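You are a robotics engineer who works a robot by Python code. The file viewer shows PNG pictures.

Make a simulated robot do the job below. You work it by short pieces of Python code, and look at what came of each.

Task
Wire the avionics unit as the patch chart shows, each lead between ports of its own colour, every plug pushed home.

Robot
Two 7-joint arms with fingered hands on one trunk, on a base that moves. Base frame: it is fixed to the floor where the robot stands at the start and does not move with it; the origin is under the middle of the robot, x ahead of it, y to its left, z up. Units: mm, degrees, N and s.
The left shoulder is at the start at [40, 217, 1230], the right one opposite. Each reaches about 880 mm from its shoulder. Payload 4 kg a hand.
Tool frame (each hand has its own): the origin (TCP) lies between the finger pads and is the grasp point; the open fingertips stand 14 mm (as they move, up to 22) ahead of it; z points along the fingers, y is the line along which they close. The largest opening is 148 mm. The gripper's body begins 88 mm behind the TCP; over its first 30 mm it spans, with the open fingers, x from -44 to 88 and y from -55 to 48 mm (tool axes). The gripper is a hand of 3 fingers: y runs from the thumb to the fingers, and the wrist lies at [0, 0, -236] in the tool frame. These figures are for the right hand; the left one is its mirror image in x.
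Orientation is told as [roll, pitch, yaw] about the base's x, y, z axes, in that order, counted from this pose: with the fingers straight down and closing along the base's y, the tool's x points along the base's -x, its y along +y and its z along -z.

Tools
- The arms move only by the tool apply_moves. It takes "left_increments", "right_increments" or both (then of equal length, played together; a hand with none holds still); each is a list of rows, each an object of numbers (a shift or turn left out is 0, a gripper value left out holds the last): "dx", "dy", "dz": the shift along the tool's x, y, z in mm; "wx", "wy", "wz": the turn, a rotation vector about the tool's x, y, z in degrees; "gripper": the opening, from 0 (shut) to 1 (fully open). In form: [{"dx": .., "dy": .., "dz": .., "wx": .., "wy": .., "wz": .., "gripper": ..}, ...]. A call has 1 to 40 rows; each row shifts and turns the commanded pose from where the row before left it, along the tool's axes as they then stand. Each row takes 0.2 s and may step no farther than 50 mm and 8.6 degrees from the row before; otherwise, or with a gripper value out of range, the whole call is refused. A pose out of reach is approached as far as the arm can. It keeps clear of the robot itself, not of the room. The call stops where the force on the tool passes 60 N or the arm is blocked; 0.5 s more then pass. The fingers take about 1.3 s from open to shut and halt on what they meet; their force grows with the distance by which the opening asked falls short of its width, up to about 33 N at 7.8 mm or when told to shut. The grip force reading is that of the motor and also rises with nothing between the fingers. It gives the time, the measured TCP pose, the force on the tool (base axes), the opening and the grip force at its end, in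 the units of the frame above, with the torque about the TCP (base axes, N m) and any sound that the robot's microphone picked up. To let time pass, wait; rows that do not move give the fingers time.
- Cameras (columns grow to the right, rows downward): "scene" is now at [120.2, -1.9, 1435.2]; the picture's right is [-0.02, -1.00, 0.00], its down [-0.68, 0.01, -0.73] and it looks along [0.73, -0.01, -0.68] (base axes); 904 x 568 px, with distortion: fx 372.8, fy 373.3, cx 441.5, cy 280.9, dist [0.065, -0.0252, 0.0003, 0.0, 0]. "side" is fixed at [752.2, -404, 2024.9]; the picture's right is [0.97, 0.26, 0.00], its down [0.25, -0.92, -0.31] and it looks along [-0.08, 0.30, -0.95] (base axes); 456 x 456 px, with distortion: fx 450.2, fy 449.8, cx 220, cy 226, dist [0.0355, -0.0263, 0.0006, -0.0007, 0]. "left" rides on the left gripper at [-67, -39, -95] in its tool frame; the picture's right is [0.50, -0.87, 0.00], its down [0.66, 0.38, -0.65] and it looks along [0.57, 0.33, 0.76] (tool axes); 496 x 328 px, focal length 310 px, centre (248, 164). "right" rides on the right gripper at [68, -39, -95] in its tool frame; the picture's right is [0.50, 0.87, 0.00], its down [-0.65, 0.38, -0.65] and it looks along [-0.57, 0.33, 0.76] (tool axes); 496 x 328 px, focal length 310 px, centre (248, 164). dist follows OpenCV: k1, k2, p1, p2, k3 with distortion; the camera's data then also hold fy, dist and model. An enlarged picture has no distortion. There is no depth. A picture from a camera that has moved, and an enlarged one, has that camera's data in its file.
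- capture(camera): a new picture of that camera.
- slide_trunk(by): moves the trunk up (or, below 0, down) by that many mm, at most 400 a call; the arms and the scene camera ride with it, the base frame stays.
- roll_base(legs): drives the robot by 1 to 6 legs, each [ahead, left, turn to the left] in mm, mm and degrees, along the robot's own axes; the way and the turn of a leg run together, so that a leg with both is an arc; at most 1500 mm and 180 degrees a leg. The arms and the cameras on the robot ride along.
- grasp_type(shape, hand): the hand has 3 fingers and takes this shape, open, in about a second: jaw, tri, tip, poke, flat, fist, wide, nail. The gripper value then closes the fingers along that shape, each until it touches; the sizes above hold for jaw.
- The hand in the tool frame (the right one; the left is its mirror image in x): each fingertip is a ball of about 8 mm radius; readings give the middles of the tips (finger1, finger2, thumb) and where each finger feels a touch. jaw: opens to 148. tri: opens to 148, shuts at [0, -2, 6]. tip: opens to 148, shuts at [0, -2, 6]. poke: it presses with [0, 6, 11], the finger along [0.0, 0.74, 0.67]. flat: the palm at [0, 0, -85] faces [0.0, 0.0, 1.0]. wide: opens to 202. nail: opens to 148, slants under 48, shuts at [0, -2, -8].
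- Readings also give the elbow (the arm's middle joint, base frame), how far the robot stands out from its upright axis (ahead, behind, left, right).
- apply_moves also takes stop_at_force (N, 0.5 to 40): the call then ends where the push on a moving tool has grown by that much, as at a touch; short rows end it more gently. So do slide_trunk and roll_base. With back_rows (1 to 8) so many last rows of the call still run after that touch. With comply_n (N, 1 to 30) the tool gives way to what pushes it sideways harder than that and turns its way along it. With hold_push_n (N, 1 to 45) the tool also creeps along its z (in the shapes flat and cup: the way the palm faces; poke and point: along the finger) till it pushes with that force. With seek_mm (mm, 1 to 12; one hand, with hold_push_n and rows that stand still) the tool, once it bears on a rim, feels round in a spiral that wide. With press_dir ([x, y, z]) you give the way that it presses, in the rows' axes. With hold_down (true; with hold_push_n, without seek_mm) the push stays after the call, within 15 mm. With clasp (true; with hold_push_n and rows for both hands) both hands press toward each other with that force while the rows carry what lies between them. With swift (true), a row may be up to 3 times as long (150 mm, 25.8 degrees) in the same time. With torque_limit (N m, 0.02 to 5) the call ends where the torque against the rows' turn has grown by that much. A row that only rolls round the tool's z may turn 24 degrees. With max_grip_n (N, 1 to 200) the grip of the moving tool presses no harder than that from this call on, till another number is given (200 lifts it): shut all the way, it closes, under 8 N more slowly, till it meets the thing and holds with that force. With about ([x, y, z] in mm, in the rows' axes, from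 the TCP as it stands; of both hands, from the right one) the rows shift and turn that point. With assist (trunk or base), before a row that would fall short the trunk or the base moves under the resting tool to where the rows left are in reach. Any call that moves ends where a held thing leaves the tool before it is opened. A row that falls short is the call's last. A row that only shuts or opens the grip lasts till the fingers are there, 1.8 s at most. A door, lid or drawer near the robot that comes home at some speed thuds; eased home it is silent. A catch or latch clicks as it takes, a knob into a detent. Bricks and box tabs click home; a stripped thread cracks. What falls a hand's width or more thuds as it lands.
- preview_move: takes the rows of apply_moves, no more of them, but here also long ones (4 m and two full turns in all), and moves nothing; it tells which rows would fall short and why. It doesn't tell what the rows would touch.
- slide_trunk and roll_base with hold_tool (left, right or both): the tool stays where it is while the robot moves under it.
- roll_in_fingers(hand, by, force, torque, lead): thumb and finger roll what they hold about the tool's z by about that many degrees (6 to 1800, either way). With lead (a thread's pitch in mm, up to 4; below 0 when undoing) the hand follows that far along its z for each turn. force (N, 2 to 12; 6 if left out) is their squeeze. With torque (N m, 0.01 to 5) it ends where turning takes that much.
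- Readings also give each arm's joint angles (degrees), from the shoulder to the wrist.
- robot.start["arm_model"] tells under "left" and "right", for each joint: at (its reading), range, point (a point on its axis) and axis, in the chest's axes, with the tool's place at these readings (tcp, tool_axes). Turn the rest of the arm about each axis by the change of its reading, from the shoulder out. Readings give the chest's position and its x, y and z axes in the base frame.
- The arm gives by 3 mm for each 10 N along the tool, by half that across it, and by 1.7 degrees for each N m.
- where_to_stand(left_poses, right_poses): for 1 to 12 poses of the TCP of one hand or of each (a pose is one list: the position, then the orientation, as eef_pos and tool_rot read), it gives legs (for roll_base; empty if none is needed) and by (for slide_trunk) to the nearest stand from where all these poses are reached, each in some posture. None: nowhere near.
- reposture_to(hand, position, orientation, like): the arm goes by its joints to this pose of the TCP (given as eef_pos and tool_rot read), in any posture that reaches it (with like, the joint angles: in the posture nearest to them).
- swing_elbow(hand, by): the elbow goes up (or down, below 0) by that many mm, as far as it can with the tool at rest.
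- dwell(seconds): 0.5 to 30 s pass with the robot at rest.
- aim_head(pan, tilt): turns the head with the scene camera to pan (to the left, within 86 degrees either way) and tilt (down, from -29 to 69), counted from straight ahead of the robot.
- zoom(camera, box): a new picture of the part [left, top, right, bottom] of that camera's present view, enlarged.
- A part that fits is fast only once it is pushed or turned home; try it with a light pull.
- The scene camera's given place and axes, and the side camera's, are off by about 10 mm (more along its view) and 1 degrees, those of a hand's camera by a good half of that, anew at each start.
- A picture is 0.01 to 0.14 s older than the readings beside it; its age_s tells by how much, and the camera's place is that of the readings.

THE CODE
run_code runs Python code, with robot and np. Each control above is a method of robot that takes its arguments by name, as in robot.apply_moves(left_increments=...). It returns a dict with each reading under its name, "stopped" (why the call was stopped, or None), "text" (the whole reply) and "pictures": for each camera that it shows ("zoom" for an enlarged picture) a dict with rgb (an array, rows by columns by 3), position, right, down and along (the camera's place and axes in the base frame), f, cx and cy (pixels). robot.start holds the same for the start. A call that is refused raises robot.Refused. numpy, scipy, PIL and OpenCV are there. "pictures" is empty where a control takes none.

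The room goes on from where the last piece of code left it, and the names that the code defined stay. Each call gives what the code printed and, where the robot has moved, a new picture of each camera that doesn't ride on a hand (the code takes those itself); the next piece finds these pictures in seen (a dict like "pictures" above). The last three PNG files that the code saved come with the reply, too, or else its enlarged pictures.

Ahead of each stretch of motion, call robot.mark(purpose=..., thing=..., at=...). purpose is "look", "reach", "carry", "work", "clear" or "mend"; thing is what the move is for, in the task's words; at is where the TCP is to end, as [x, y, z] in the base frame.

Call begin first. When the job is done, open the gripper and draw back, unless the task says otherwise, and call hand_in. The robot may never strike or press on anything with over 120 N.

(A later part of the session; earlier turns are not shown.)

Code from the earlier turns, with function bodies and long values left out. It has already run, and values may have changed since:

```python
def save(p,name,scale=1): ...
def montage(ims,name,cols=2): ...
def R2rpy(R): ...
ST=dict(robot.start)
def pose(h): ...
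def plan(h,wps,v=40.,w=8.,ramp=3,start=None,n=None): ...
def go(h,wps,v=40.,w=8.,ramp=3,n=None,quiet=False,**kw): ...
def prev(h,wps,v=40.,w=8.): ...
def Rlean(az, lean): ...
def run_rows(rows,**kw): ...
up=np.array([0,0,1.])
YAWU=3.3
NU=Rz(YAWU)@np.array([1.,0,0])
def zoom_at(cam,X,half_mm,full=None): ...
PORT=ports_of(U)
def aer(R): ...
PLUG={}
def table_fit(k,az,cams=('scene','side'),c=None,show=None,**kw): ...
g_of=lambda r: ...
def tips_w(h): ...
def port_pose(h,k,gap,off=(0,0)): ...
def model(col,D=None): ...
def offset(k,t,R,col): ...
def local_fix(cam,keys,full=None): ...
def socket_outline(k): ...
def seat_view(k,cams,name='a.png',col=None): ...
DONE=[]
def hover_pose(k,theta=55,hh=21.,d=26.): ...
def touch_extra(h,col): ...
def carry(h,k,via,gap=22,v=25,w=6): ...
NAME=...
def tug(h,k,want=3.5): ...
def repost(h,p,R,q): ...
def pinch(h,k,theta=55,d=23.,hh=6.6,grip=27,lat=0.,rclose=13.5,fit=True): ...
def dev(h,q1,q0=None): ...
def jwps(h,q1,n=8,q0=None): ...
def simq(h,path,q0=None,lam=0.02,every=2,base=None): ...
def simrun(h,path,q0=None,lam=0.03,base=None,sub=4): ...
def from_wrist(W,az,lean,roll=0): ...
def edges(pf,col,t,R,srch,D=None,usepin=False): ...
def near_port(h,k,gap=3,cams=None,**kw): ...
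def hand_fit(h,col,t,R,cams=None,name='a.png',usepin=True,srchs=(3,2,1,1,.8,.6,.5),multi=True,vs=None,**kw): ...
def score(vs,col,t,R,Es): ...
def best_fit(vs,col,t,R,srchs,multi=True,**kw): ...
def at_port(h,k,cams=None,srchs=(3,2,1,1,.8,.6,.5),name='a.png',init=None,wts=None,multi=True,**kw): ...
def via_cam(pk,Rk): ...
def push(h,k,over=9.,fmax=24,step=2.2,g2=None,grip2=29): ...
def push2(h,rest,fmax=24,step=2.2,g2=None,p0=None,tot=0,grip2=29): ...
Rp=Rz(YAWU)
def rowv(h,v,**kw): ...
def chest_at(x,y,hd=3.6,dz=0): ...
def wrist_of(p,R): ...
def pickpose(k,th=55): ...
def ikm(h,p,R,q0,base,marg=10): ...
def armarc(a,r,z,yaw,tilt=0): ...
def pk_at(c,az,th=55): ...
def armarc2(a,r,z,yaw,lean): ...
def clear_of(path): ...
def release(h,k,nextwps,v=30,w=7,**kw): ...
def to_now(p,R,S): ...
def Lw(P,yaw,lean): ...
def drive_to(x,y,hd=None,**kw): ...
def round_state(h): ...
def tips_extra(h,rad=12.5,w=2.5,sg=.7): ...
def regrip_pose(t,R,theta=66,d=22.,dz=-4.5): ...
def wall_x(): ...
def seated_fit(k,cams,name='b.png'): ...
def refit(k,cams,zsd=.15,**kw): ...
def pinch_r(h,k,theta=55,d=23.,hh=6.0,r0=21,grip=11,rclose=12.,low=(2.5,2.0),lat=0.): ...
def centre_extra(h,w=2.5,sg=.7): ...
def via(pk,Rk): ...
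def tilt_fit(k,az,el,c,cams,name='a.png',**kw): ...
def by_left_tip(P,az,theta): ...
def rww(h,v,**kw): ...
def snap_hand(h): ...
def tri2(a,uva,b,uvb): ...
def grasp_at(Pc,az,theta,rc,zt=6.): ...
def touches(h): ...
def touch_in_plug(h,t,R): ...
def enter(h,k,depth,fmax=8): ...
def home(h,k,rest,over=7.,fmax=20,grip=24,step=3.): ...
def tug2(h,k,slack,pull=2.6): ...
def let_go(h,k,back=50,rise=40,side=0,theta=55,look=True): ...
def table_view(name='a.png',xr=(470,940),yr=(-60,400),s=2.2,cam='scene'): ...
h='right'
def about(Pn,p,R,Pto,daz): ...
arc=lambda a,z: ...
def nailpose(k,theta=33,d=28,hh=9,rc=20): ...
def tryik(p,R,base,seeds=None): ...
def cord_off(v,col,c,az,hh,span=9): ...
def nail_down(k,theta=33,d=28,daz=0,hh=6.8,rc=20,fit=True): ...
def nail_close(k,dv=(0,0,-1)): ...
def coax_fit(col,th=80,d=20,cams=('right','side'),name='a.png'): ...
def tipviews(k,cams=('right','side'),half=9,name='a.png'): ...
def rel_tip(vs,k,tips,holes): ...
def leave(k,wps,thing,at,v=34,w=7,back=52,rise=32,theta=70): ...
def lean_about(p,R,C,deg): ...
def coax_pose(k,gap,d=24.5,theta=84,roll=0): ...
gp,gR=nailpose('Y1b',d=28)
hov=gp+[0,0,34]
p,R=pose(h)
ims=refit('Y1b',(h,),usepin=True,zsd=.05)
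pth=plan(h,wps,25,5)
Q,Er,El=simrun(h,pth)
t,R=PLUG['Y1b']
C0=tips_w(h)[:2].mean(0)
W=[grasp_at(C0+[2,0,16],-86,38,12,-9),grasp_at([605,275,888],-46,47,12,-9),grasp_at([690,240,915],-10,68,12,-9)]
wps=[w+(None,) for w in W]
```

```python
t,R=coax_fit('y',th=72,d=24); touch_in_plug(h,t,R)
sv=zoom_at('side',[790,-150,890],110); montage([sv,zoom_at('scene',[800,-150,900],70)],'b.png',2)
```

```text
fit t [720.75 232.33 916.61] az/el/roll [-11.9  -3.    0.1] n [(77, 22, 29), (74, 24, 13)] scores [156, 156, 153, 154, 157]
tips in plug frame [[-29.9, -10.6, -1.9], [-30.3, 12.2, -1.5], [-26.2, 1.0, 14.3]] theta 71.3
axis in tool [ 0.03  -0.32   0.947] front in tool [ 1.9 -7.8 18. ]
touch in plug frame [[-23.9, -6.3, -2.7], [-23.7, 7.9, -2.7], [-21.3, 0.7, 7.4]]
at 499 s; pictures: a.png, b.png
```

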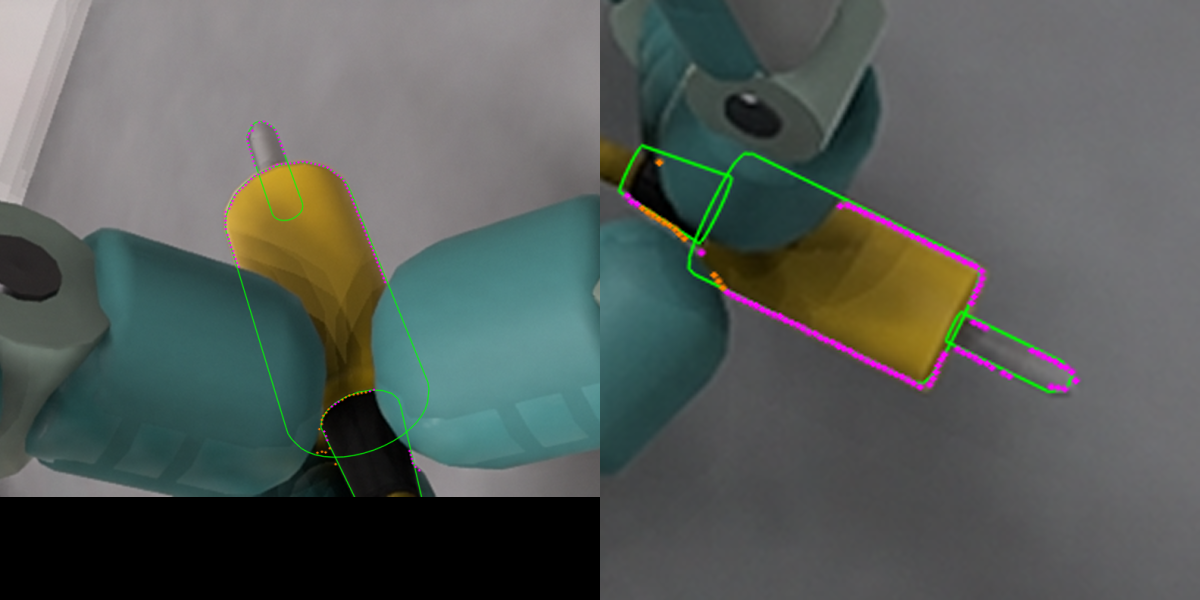

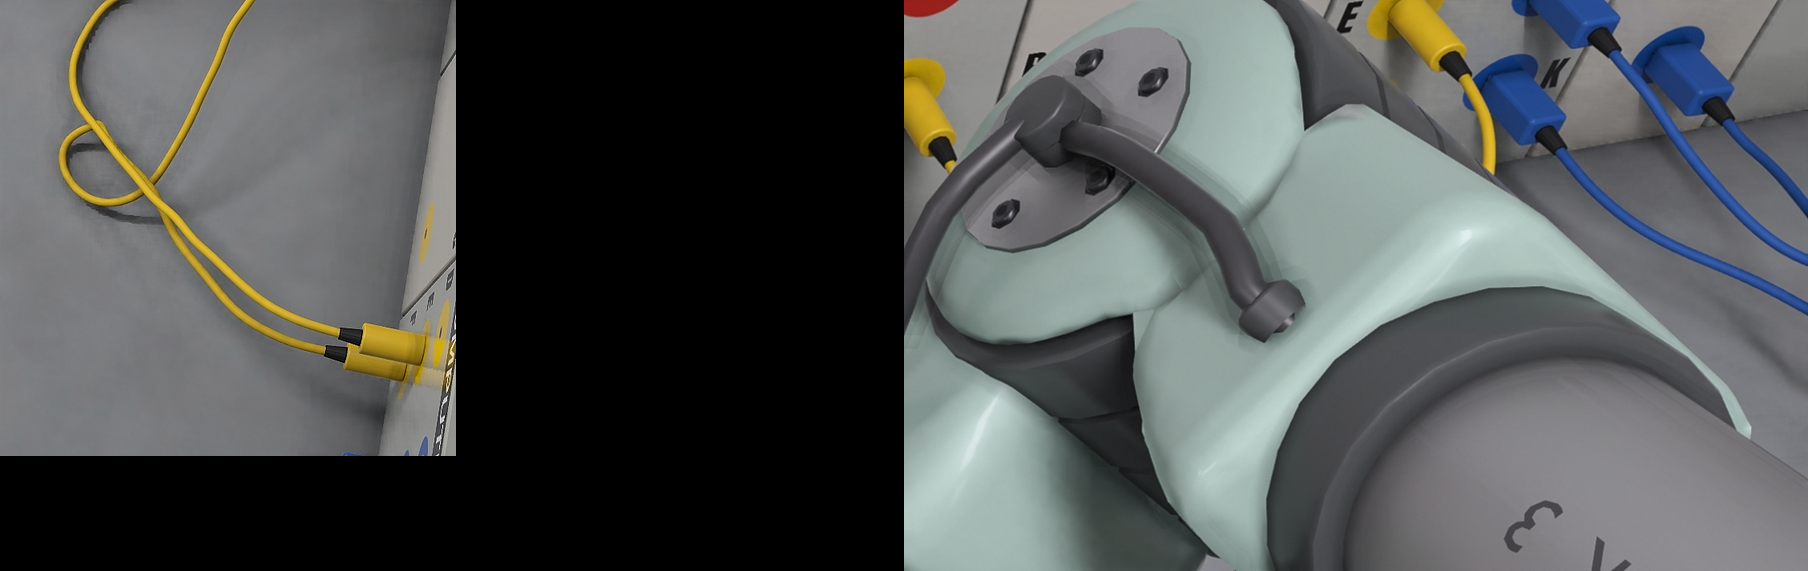

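```python
pk,Rk=port_pose(h,'BATy',8); print(pk.round(1),R2rpy(Rk).round(1))
wps=[(np.array([750,110,990.]),Rlean(-3,68),None),(np.array([800,-80,990.]),Rk,None),(pk-12*NU+[0,4,45],Rk,None)]
wps2=[(pk-5*NU+[0,1,10],Rk,None),(pk,Rk,None)]
pth=plan(h,wps+wps2,25,5); Q,Er,El=simrun(h,pth); print(Q[-1].round(),Q.min(0).round(),Q.max(0).round(),np.abs(np.diff(Q,axis=0)).max(0).round(),Er.max().round(1))
tx=prev(h,wps+wps2)
if 'every row' in tx:
    go(h,wps,v=22,w=5,ramp=4,max_grip_n=14); touches(h)
    montage([robot.capture(camera='right')['pictures']['right'],zoom_at('side',[800,-150,890],100)],'b.png',2)
    table_view('c.png',xr=(440,940),yr=(-230,560),s=1.4,cam='scene')
```

```text
[ 840.1 -130.6  898.8] [-71.3   0.   95.4]
[  72.   52. -141.   69.  -47.  -54.   10.] [  71.   11. -147.   69.  -47. -141.  -22.] [  91.   63. -137.  124.   57.  -52.   17.] [5. 6. 4. 7. 8. 8. 6.] 11.9
15 rows: every row is in reach
right fingertips at the last pose, as now bent (base frame): [[830.0, -144.0, 898.0], [828.0, -121.0, 898.0], [833.0, -131.0, 914.0]]
right t 503.8 pos [ 828.7 -127.   943.4] rpy [-71.3   0.1  95.5] F [-0.5  0.  -0.4] M [ 0.02  0.   -0.01] open 9.4 gf 14.0
   q [  65.   65. -116.   82.  -52.  -40.  -12.] elbow [ 431. -196. 1230.] tips [[10.8, 5.7, -8.8], [-9.8, 6.0, -8.8], [-0.3, -11.3, -8.4]] {'right_touch': [[5.5, 4.4, -2.0], [-5.8, 2.6, -1.7], [-0.3, -7.2, -3.2]]}
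  tip [10.8, 5.7, -8.8] h 91.1 touch offset ([-5.3, -1.3, 6.8], 'h', np.float64(90.2))
  tip [-9.8, 6.0, -8.8] h 90.8 touch offset ([4.0, -3.4, 7.1], 'h', np.float64(91.8))
  tip [-0.3, -11.3, -8.4] h 107.1 touch offset ([0.0, 4.1, 5.2], 'h', np.float64(101.5))
at 504 s; pictures: scene, side, b.png, c.png
```

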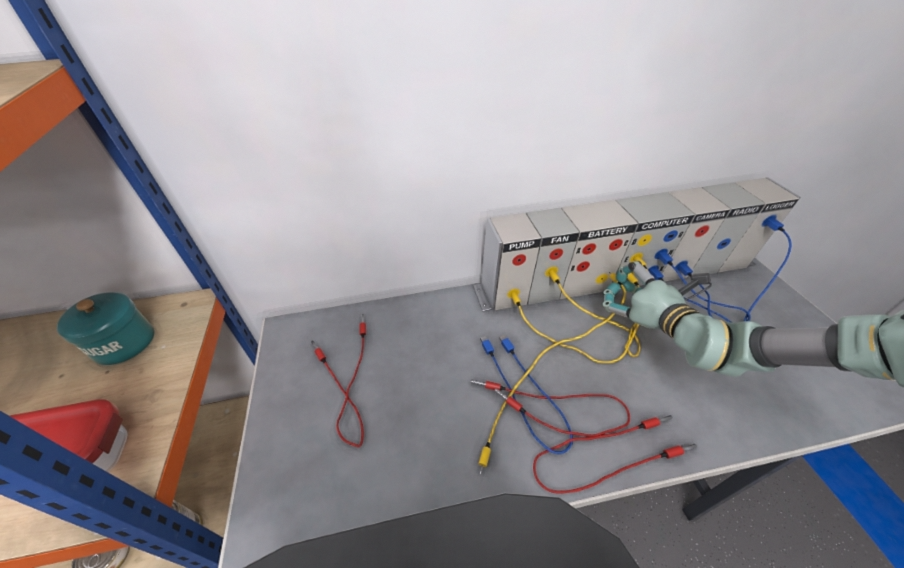

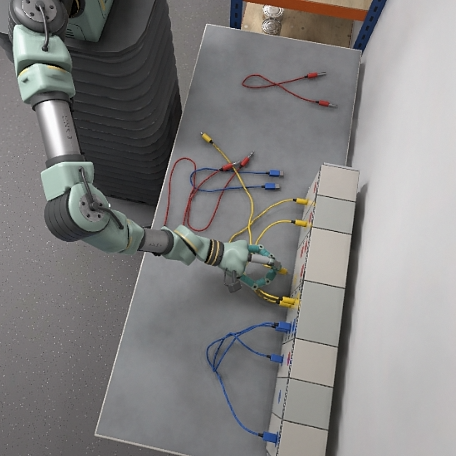

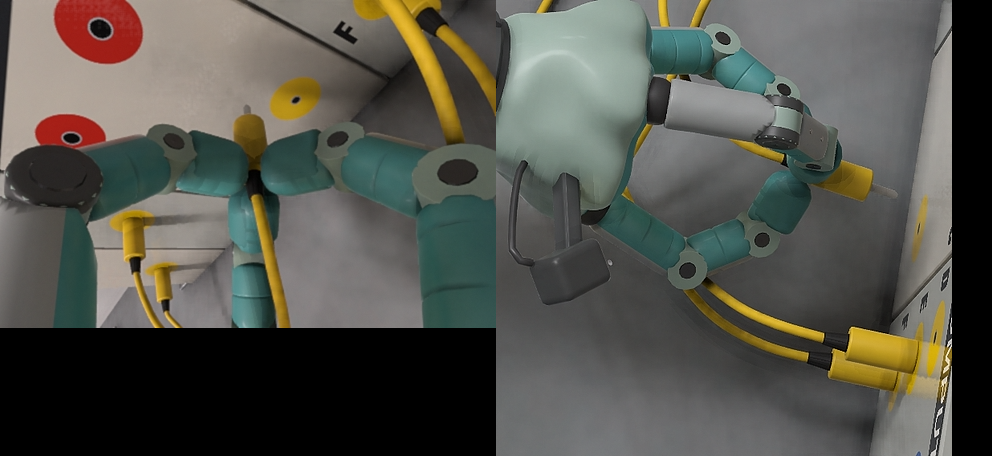

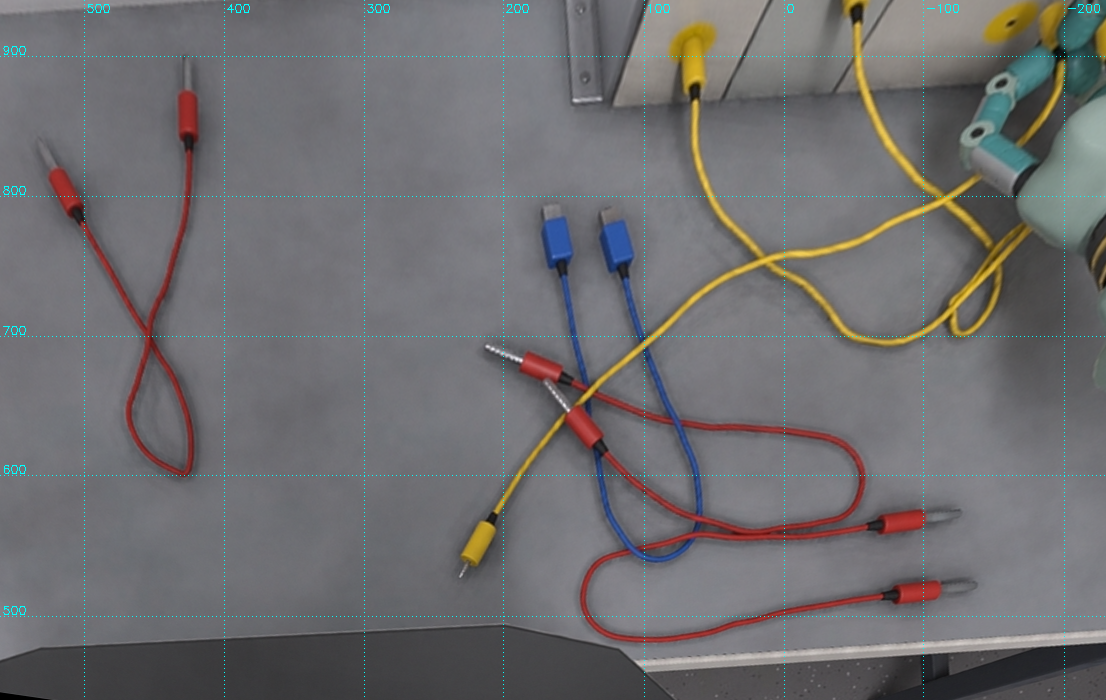

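```python
t,R=coax_fit('y',th=82,d=23,name='b.png'); touch_in_plug(h,t,R)
pk,Rk=port_pose(h,'BATy',7); print(pk.round(1),R2rpy(Rk).round(1))
```

```text
fit t [ 853.69 -126.75  936.85] az/el/roll [-2.1 -9.8 -1.4] n [(79, 18, 29), (62, 18, 6)] scores [141, 141, 139, 140, 140]
tips in plug frame [[-33.8, -13.1, -2.2], [-36.5, 7.3, -2.4], [-32.3, -1.8, 14.6]] theta 78.5
axis in tool [ 0.129 -0.151  0.98 ] front in tool [ 2.1 -1.8 25.7]
touch in plug frame [[-27.6, -7.0, -1.9], [-28.5, 4.3, -0.2], [-27.8, -1.2, 9.8]]
[ 835.2 -133.4  902.6] [-81.2   0.  101.1]
at 504 s; pictures: b.png
```

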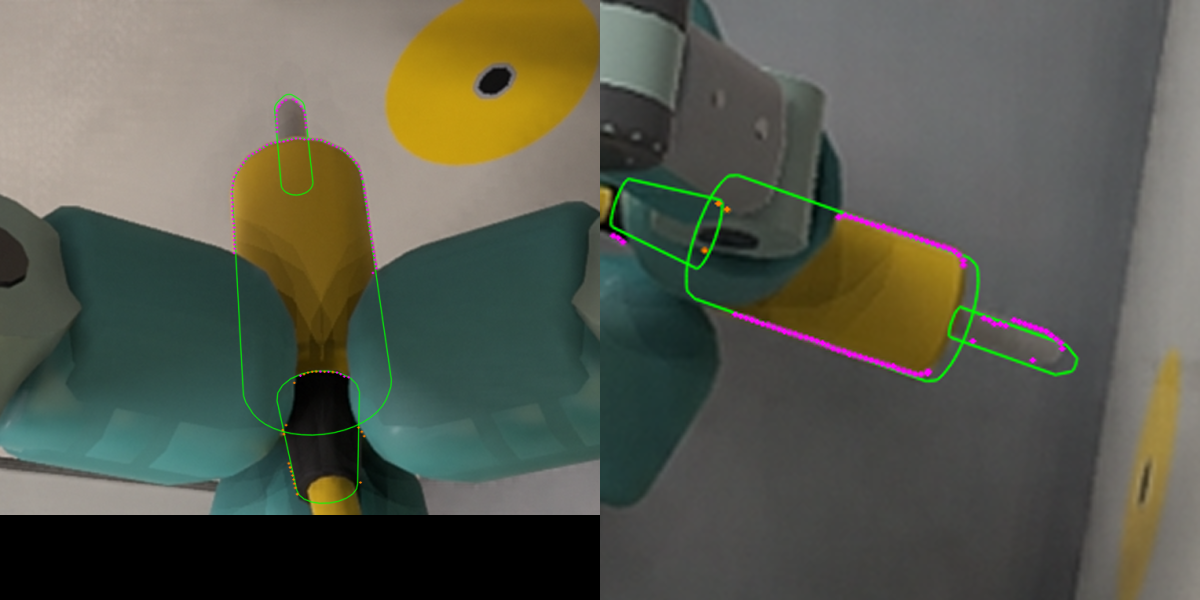

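```python
pk,Rk=port_pose(h,'BATy',5.5)
go(h,[(pk-6*NU+[0,2,14],Rk,None),(pk,Rk,None)],v=5,w=2.5,ramp=2,stop_at_force=7); touches(h)
t,R,vs=at_port(h,'BATy'); tv=tipviews('BATy',name='b.png')
save(zoom_at('side',[800,-150,890],100),'c.png',1.5)
```

```text
right t 506.4 pos [ 835.5 -132.7  902.3] rpy [-81.2   0.  101.3] F [0.7 0.3 1.2] M [-0.06  0.03 -0.02] open 9.2 gf 13.9
   q [  52.   55. -112.   58.  -73.  -56.   20.] elbow [ 447. -162. 1169.] tips [[10.8, 5.7, -8.8], [-9.8, 6.0, -8.8], [-0.3, -11.3, -8.4]] {'right_touch': [[5.6, 4.3, -2.2], [-6.1, 3.2, -2.0], [0.0, -6.9, -2.0]]}
  tip [10.8, 5.7, -8.8] h 48.3 touch offset ([-5.2, -1.4, 6.6], 'h', np.float64(48.7))
  tip [-9.8, 6.0, -8.8] h 48.0 touch offset ([3.7, -2.8, 6.8], 'h', np.float64(49.7))
  tip [-0.3, -11.3, -8.4] h 65.1 touch offset ([0.3, 4.4, 6.4], 'h', np.float64(59.7))
right [('BATy', 0.86), ('B', 0.51)] [-2.35 -1.03 -0.5   0.03 -0.05 -0.01]
side [('BATy', 0.54), ('B', 0.49), ('C', 0.6), ('A', 0.68), ('D', 0.39), ('G', 0.56)] [ 0.    0.01  0.01  0.   -0.    0.  ]
fit t [ 859.32 -131.18  902.5 ] az/el/roll [ 5.6 -3.  -0. ] n [(52, 18, 25), (84, 33, 4)] scores [173, 110, 172, 172, 173]
tips in plug frame [[-32.0, -10.9, -6.2], [-34.1, 9.6, -6.6], [-31.0, 0.5, 10.6]] theta 81.9
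BATy tip (gap,left,up) [ 8.5  -0.06  1.33] yaw/pitch/roll [ 1.9 -3.  -0. ]
at 506 s; pictures: scene, side, a.png, b.png, c.png
```

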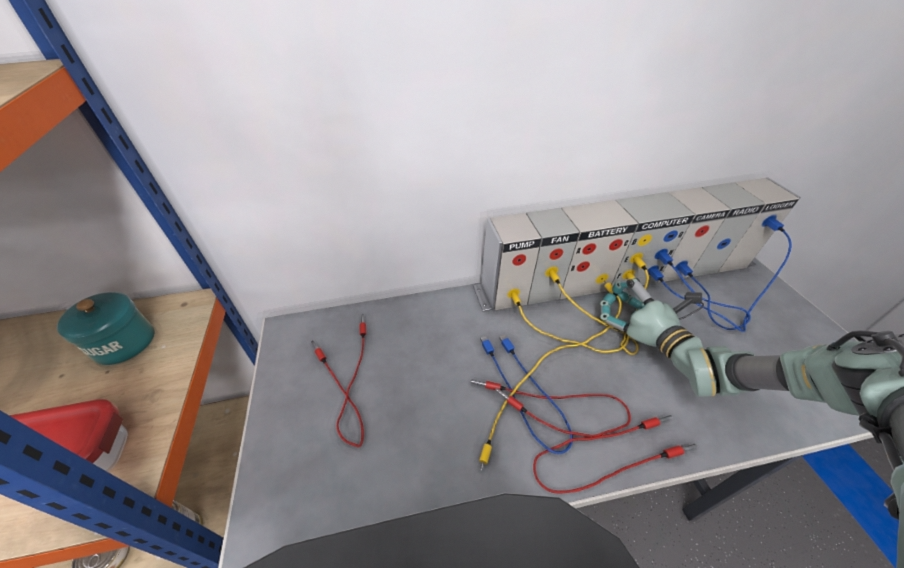

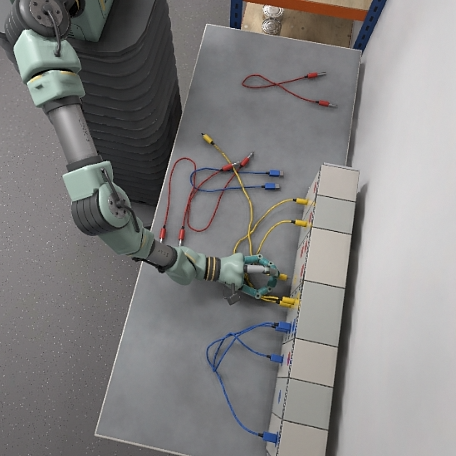

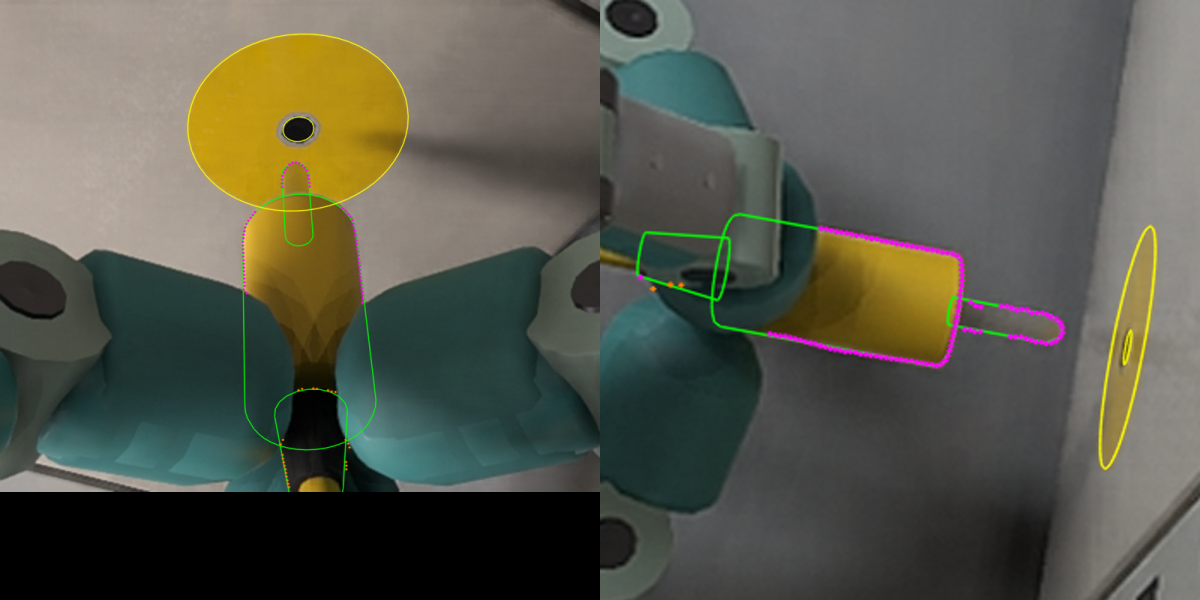

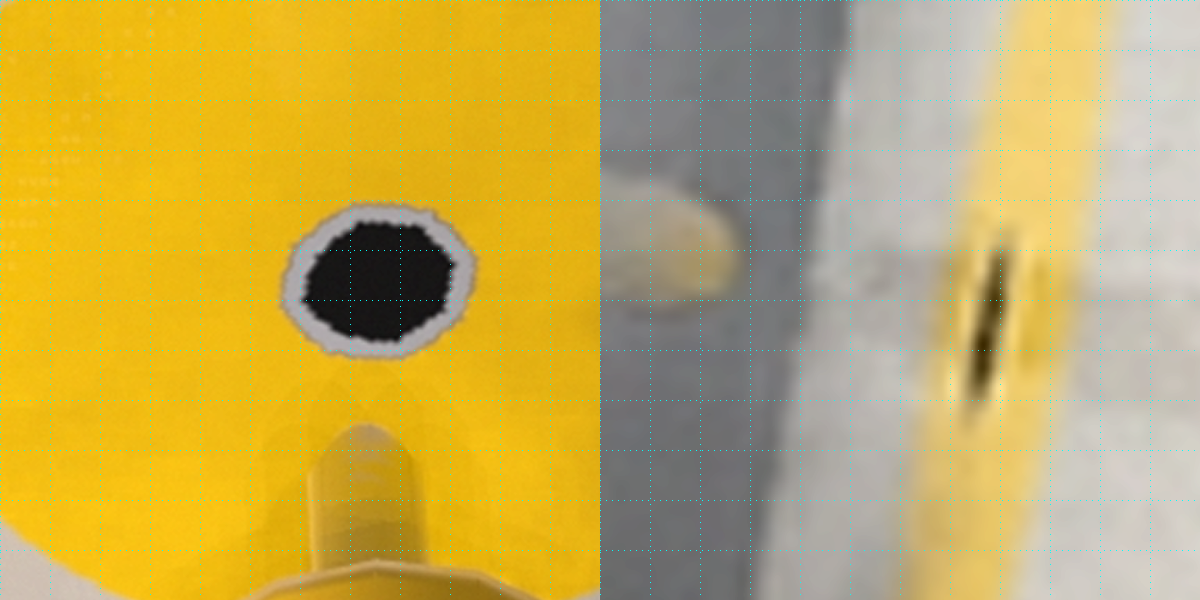

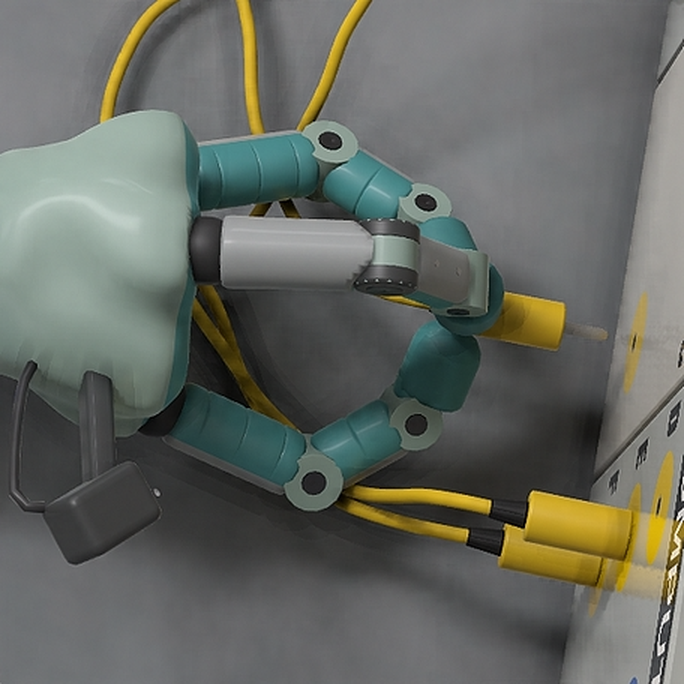

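```python
o=rel_tip(tv,'BATy',[(366,441),(137,262)],[(378,281),(389,322)])
def home2(k,rest,over=7.,fmax=20,grip=20,lat=1.3,dz=0.,step=3.):
    p0=pose(h)[0]; tot=rest+over; n=int(np.ceil(tot/step)); s=np.linspace(0,tot,n+1); l=np.clip((s-(rest-5))/(over+5),0,1)
    rows=[rowv(h,[s[i+1]-s[i],lat*(l[i+1]-l[i]),dz*(l[i+1]-l[i])]) for i in range(n)]
    ST.pop(h+'_mean force',None)
    res=run_rows({h:rows+[dict(dx=0.)]*2},stop_at_force=fmax,max_grip_n=grip); adv=Rp.T@(pose(h)[0]-p0); F=Rp.T@np.array(ST.get(h+'_mean force',ST[h+'_wrist_force']))
    print('pushed: adv',adv.round(1),'of',round(rest,1),'F',F.round(1),'tips',ST[h+'_fingertips'],'gf',ST[h+'_finger_force']); return ('snap' in res['text']),F
ok=enter(h,'BATy',7.0)
if ok:
    ok,F=home2('BATy',6.6,grip=18,lat=1.8); print(ok)
touches(h); seat_view('BATy',('right','side'));
```

```text
tip (gap,left,up) [7.82 0.05 0.92] res [ 0.02 -0.03 -0.01 -0.03]
BATy tip (gap,left,up) [ 8.5  -0.06  1.33] yaw/pitch/roll [ 1.9 -3.  -0. ]
entered: adv [13.6 -1.1 -2.1] of 15.5 F [-4.9  0.3  1.7]
STOP: None ['heard: snap']
pushed: adv [ 9.5  0.8 -0.6] of 6.6 F [-12.5  -0.1   0.6] tips [[10.2, 7.5, -9.1], [-10.3, 7.3, -8.3], [-0.3, -11.3, -8.4]] gf 18.5
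True
  tip [10.2, 7.5, -9.1] h 43.9 touch offset ([-3.5, -3.0, 6.7], 'h', np.float64(45.8))
  tip [-10.3, 7.3, -8.3] h 44.0 touch offset ([4.6, -3.9, 6.8], 'h', np.float64(46.8))
  tip [-0.3, -11.3, -8.4] h 62.4 touch offset ([0.4, 5.4, 6.2], 'h', np.float64(56.1))
at 509 s; pictures: scene, side, a.png
```

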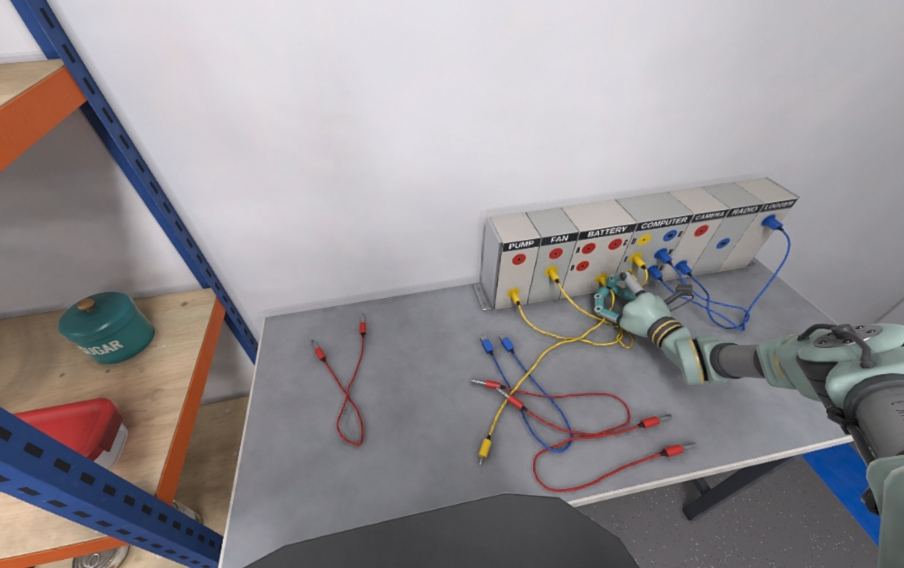

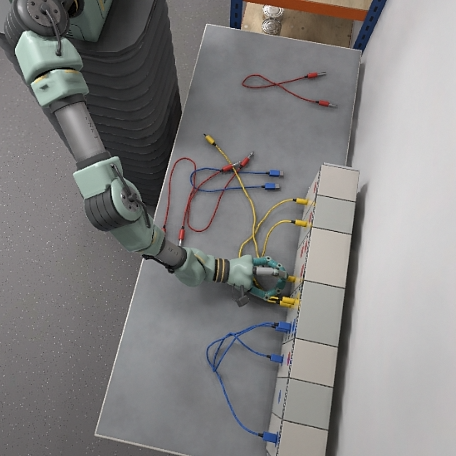

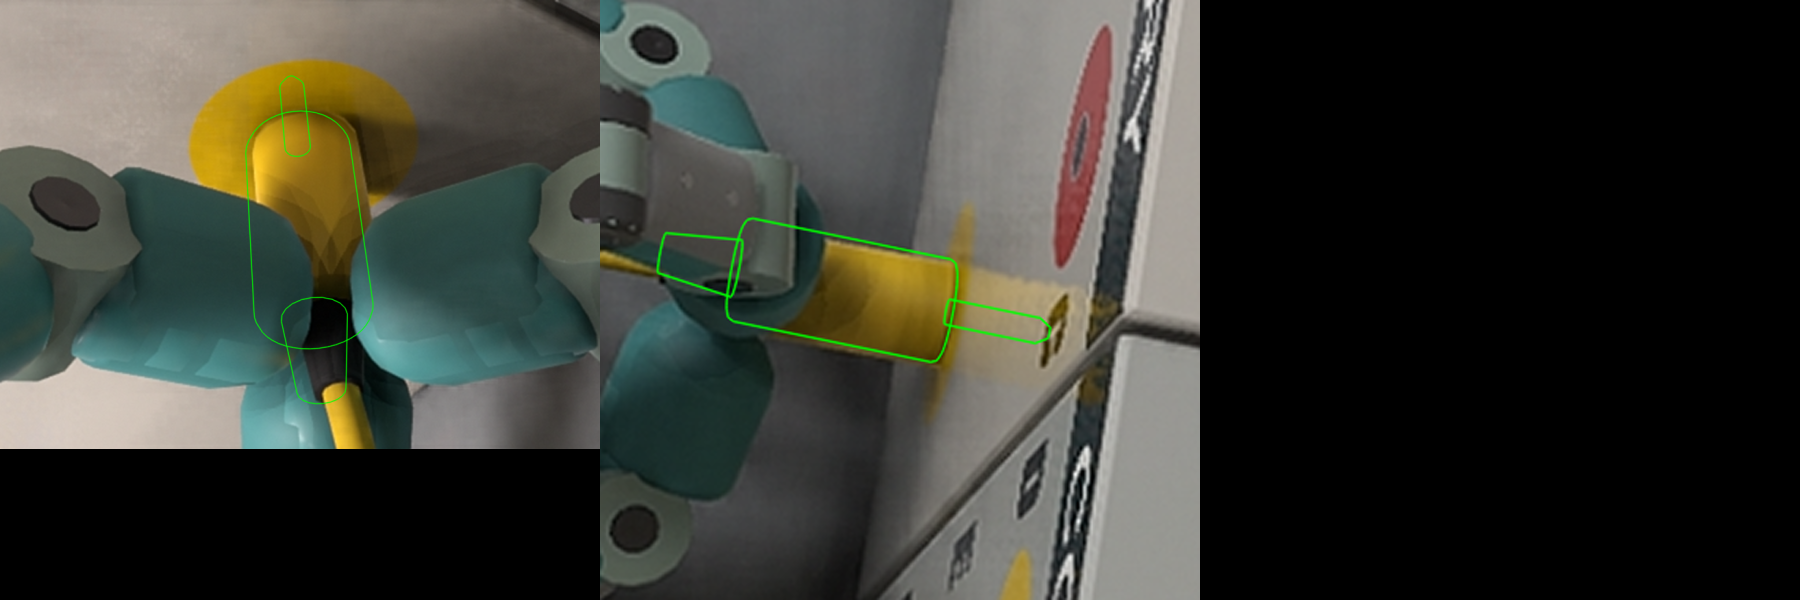

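```python
def tug3(k,F0,pull=3.2,c=.6,lat=0.):
    p0=pose(h)[0]; robot.mark(purpose='work',thing='light pull on the plug in '+NAME[k],at=(p0-2*NU).round().tolist())
    d=(pull-F0)*c; run_rows({h:[rowv(h,[-d/4,-lat/4,0]) for _ in range(4)]+[dict(dx=0.)]*3}); F=Rp.T@np.array(ST[h+'_mean force']); print('pull: moved',(Rp.T@(pose(h)[0]-p0)).round(1),'F',F.round(1)); return F[0]
tug3('BATy',F[0],lat=1.8)
seated_fit('BATy',(h,'side'),name=None)
ims=table_fit('Y1a',148,('side','scene'),c=[562,213,857],usepin=True); montage(ims,'a.png',2)
gp,gR=nailpose('Y1a',d=27.5); hov=gp+[0,0,34]; az=aer(PLUG['Y1a'][1])[0]; az=az-360 if az>0 else az
p,R=pose(h)
W=[(np.array([750,-60,985.]),Rlean(-15,44),None),(np.array([660,80,975.]),Rlean(-85,22),None),(np.array([590,170,935.]),Rlean(-160,26),None),(hov,gR,g_of(27))]
wps=[(p-22*NU+6*up,R,None),(p-52*NU+[0,0,32],Rlean(YAWU,70),None)]+W
pth=plan(h,wps,25,5); Q,Er,El=simrun(h,pth)
for i in range(0,len(pth),4): print(pth[i][0].round(0),Q[i].round(0),Er[i].round(1),El[i].round(0))
prev(h,wps+[(gp,gR,None)])
```

```text
pull: moved [-2.1  0.1  2.1] F [ 1.4  0.2 -0.7]
BATy front of the body off the face by 0.9
fit t [550.25 223.32 856.03] az/el/roll [147.68  -0.     0.  ] n [(93, 16, 23), (160, 43, 32)] rms 0.34 sd [0.11 0.03 0.24 0.01 0.01 0.12] {}
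[ 851. -132.  903.] [  54.   52. -115.   53.  -73.  -56.   24.] 0.0 [ 459. -147. 1164.]
[ 806. -135.  933.] [  63.   66. -116.   84.  -50.  -42.  -13.] 0.0 [ 419. -201. 1231.]
[ 772. -100.  970.] [  86.   70. -128.  108.    9.  -50.  -55.] 0.0 [ 419. -212. 1290.]
[738. -42. 985.] [  95.   61. -130.  118.   49.  -73.  -52.] 0.0 [ 467. -184. 1319.]
[711.   1. 983.] [  97.   51. -128.  119.   72.  -88.  -31.] 0.0 [ 515. -143. 1331.]
[690.  35. 980.] [  98.   43. -128.  117.   88.  -93.  -10.] 0.0 [ 549. -104. 1340.]
[670.  66. 977.] [  99.   37. -128.  113.  101.  -93.    7.] 0.0 [ 572.  -68. 1348.]
[647.  97. 972.] [  99.   30. -129.  109.  113.  -92.   23.] 0.0 [ 590.  -32. 1352.]
[628. 122. 963.] [  98.   26. -131.  104.  121.  -89.   38.] 0.0 [ 600.   -8. 1350.]
[610. 143. 952.] [  97.   24. -132.  101.  128.  -84.   51.] 0.0 [ 605.    6. 1344.]
[594. 165. 939.] [  96.   23. -133.   98.  134.  -79.   62.] 0.0 [ 607.   11. 1335.]
[580. 186. 923.] [  93.   24. -134.   96.  139.  -72.   72.] 0.0 [ 605.    5. 1320.]
[570. 202. 907.] [  91.   27. -134.   96.  141.  -63.   80.] 0.0 [ 599.  -12. 1303.]
[563. 215. 892.] [  88.   30. -134.   97.  142.  -54.   86.] 0.0 [ 590.  -31. 1288.]
36 rows: every row is in reach
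right fingertips at the last pose, as now bent (base frame): [[575.0, 218.0, 859.0], [563.0, 201.0, 858.0], [557.0, 217.0, 868.0]]
at 511 s; pictures: scene, side, a.png
```

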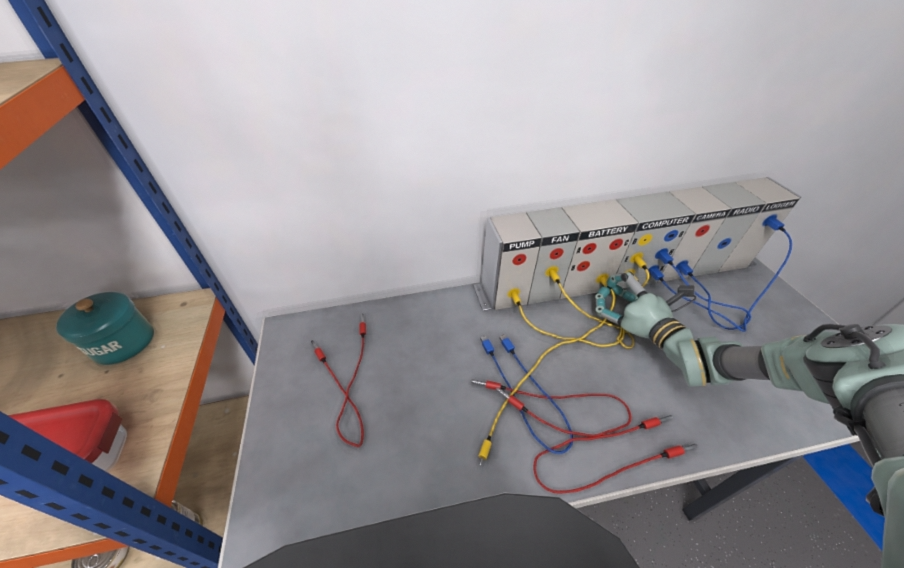

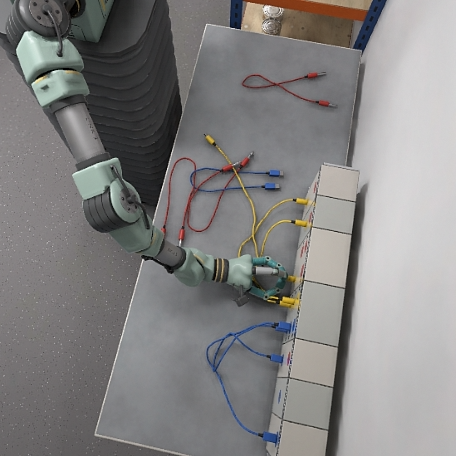

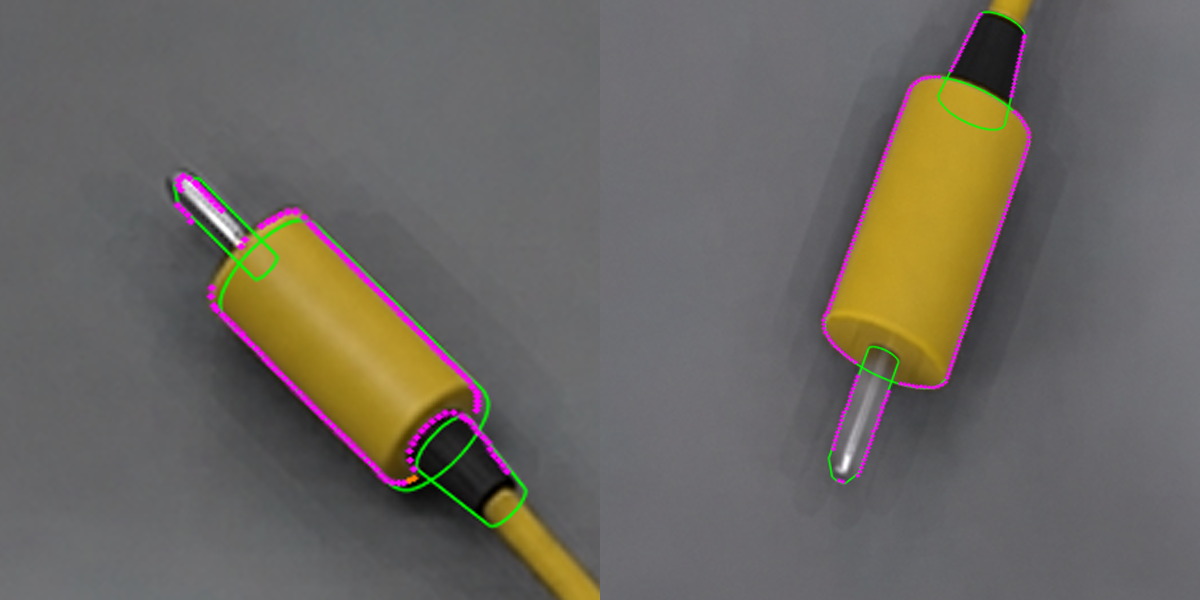

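```python
DONE.append('BATy')
leave('BATy',W,'yellow lead plug for COMPUTER D',gp,v=30,w=7)
seated_fit('BATy',('side','scene'),name='b.png')
ims=refit('Y1a',(h,),usepin=True,zsd=.05); montage(ims+[robot.capture(camera='right')['pictures']['right']],'a.png',2)
```

```text
right t 522.1 pos [561.  214.3 889.7] rpy [ -32.8    0.  -122.1] F [ 0.   0.3 -0.3] M [-0.01  0.03  0.  ] open 36.1 gf 0.0
   q [  82.   35. -123.   98.  133.  -61.   97.] elbow [ 577.  -58. 1258.] tips [[23.2, 13.0, -8.2], [-22.8, 12.6, -8.1], [-0.1, -26.1, -7.6]] {}
BATy front of the body off the face by -0.1
fit t [559.63 224.91 856.7 ] az/el/roll [145.6   0.    0. ] n [(83, 56, 11)] rms 0.32 sd [0.04 0.04 0.05 0.01 0.01 0.13] {}
at 522 s; pictures: scene, side, b.png, a.png
```

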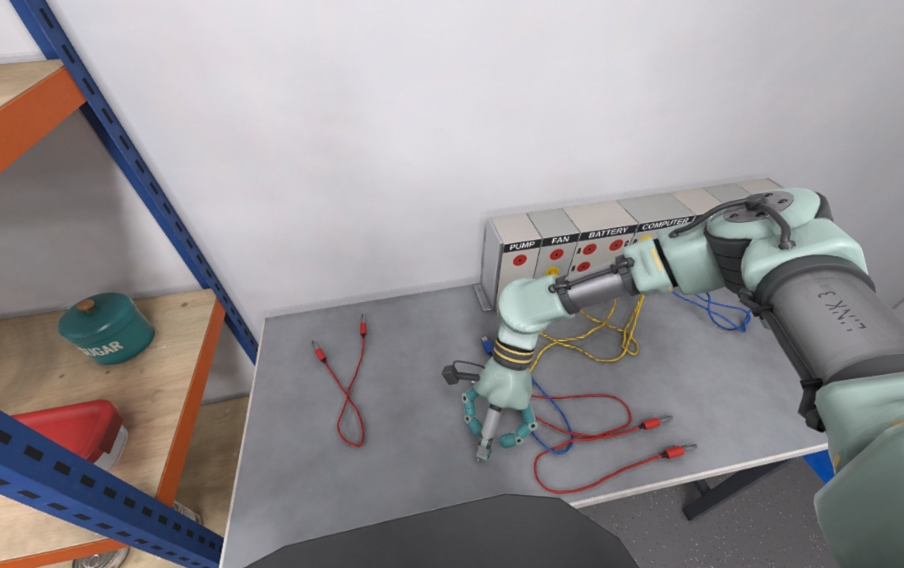

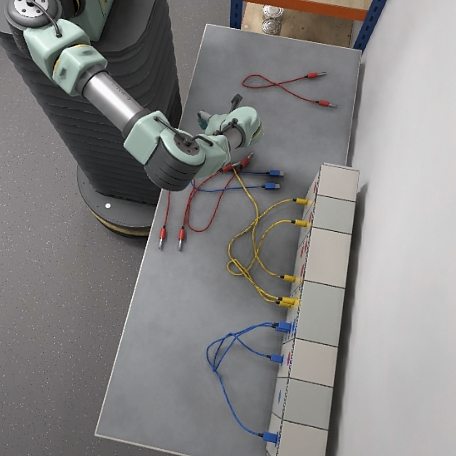

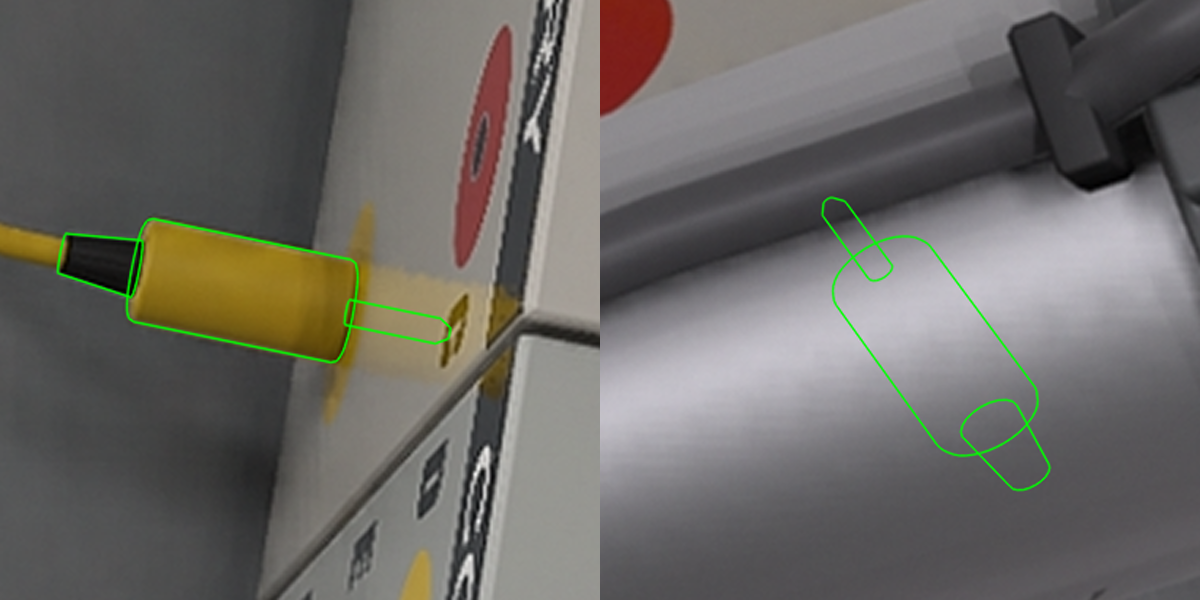

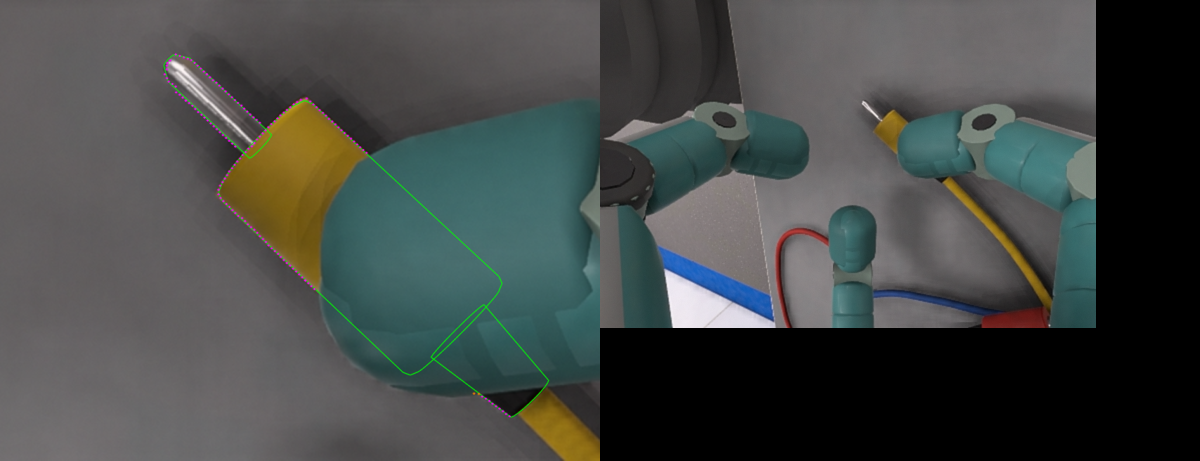

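```python
nail_down('Y1a',d=27.5,fit=False,hh=7.3)
save(zoom_at('right',PLUG['Y1a'][0]-14*PLUG['Y1a'][1][:,0],40),'a.png',2)
C0=tips_w(h)[:2].mean(0)
W=[grasp_at(C0+[0,0,16],-212,38,12,-9),grasp_at([590,215,885],-200,58,12,-9),grasp_at([630,215,935],-170,50,12,-9)]
W2=[grasp_at([700,150,1040],-95,30,12,-9),grasp_at([750,0,1100],-28,48,12,-9),grasp_at([800,-185,1030],2,74,12,-9)]
wps=[w+(None,) for w in W]; wps2=[w+(None,) for w in W2]
pth=plan(h,wps+wps2,25,5); Q,Er,El=simrun(h,pth)
for i in range(0,len(pth),4): print(pth[i][0].round(0),Q[i].round(0),Er[i].round(1),El[i].round(0))
tx=prev(h,wps+wps2)
```

```text
right t 524.4 pos [572.8 216.8 855.7] rpy [ -32.8   -0.1 -124.4] F [-1.3  0.4  5.2] M [-0.03 -0.07  0.  ] open 23.4 gf 0.0
   q [  77.   33. -122.   91.  133.  -61.   94.] elbow [ 576.  -51. 1230.] tips [[17.0, 8.6, -9.2], [-18.2, 9.4, -8.7], [0.2, -19.9, -8.2]] {'right_touch': [[33.9, 23.8, -8.2], [-35.4, 24.7, -7.4], None]}
  tip [17.0, 8.6, -9.2] h 9.0 touch offset ([16.9, 15.2, 1.0], 'h', np.float64(-0.1))
  tip [-18.2, 9.4, -8.7] h 8.3 touch offset ([-17.2, 15.3, 1.3], 'h', np.float64(-1.1))
  tip [0.2, -19.9, -8.2] h 23.7 touch offset None
tips in plug frame [[-27.7, -17.7, 2.0], [-28.1, 17.5, 1.2], [-3.2, -1.0, 16.7]]
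[573. 216. 859.] [  76.   33. -121.   89.  136.  -63.   92.] 0.0 [ 572.  -44. 1231.]
[576. 217. 879.] [  72.   28. -116.   71.  161.  -88.   80.] 0.0 [ 577.  -14. 1205.]
[589. 218. 898.] [  63.   18.  -96.   50.  164. -130.   91.] 24.9 [ 576.   47. 1158.]
[616. 214. 929.] [  68.   13.  -95.   52.  164. -143.   94.] 7.4 [ 592.   78. 1183.]
[639. 205. 959.] [  72.   12.  -95.   59.  162. -150.   89.] 0.0 [ 603.   85. 1210.]
[659. 189. 985.] [  75.   15.  -93.   70.  158. -156.   83.] 0.0 [ 606.   68. 1227.]
[ 678.  168. 1010.] [  76.   20.  -89.   83.  155. -163.   76.] 0.0 [ 604.   39. 1238.]
[ 698.  142. 1034.] [  77.   25.  -87.   94.  147. -164.   61.] 1.7 [ 597.    5. 1250.]
[ 715.  112. 1057.] [  78.   31.  -86.  105.  137. -164.   43.] 1.8 [ 585.  -30. 1258.]
[ 730.   78. 1078.] [  75.   38.  -81.  114.  125. -164.   21.] 1.8 [ 562.  -71. 1250.]
[ 746.   33. 1094.] [  55.   44.  -54.  123.  101. -164.  -17.] 0.0 [ 507. -106. 1176.]
[ 770.  -38. 1094.] [  33.   55.  -32.  124.   55. -110.  -80.] 0.0 [ 414. -164. 1149.]
[ 795. -126. 1061.] [  14.   70.  -28.  110.   23.  -47. -100.] 0.0 [ 331. -219. 1198.]
[ 810. -185. 1033.] [   6.   67.  -20.   89.   -0.  -10. -106.] 0.0 [ 315. -213. 1173.]
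34 rows: right hand would fall short: row 7, 9 (row 7: joint 5 at its end (1 is at the shoulder); short by 8.0 mm and 4.0 degrees; another posture of the arm reaches the last pose; with assist the robot looks for a place from which the rows are in reach)
right fingertips at the last pose, as now bent (base frame): [[798.0, -204.0, 1025.0], [798.0, -170.0, 1025.0], [807.0, -187.0, 1053.0]]
at 524 s; pictures: scene, side, a.png
```

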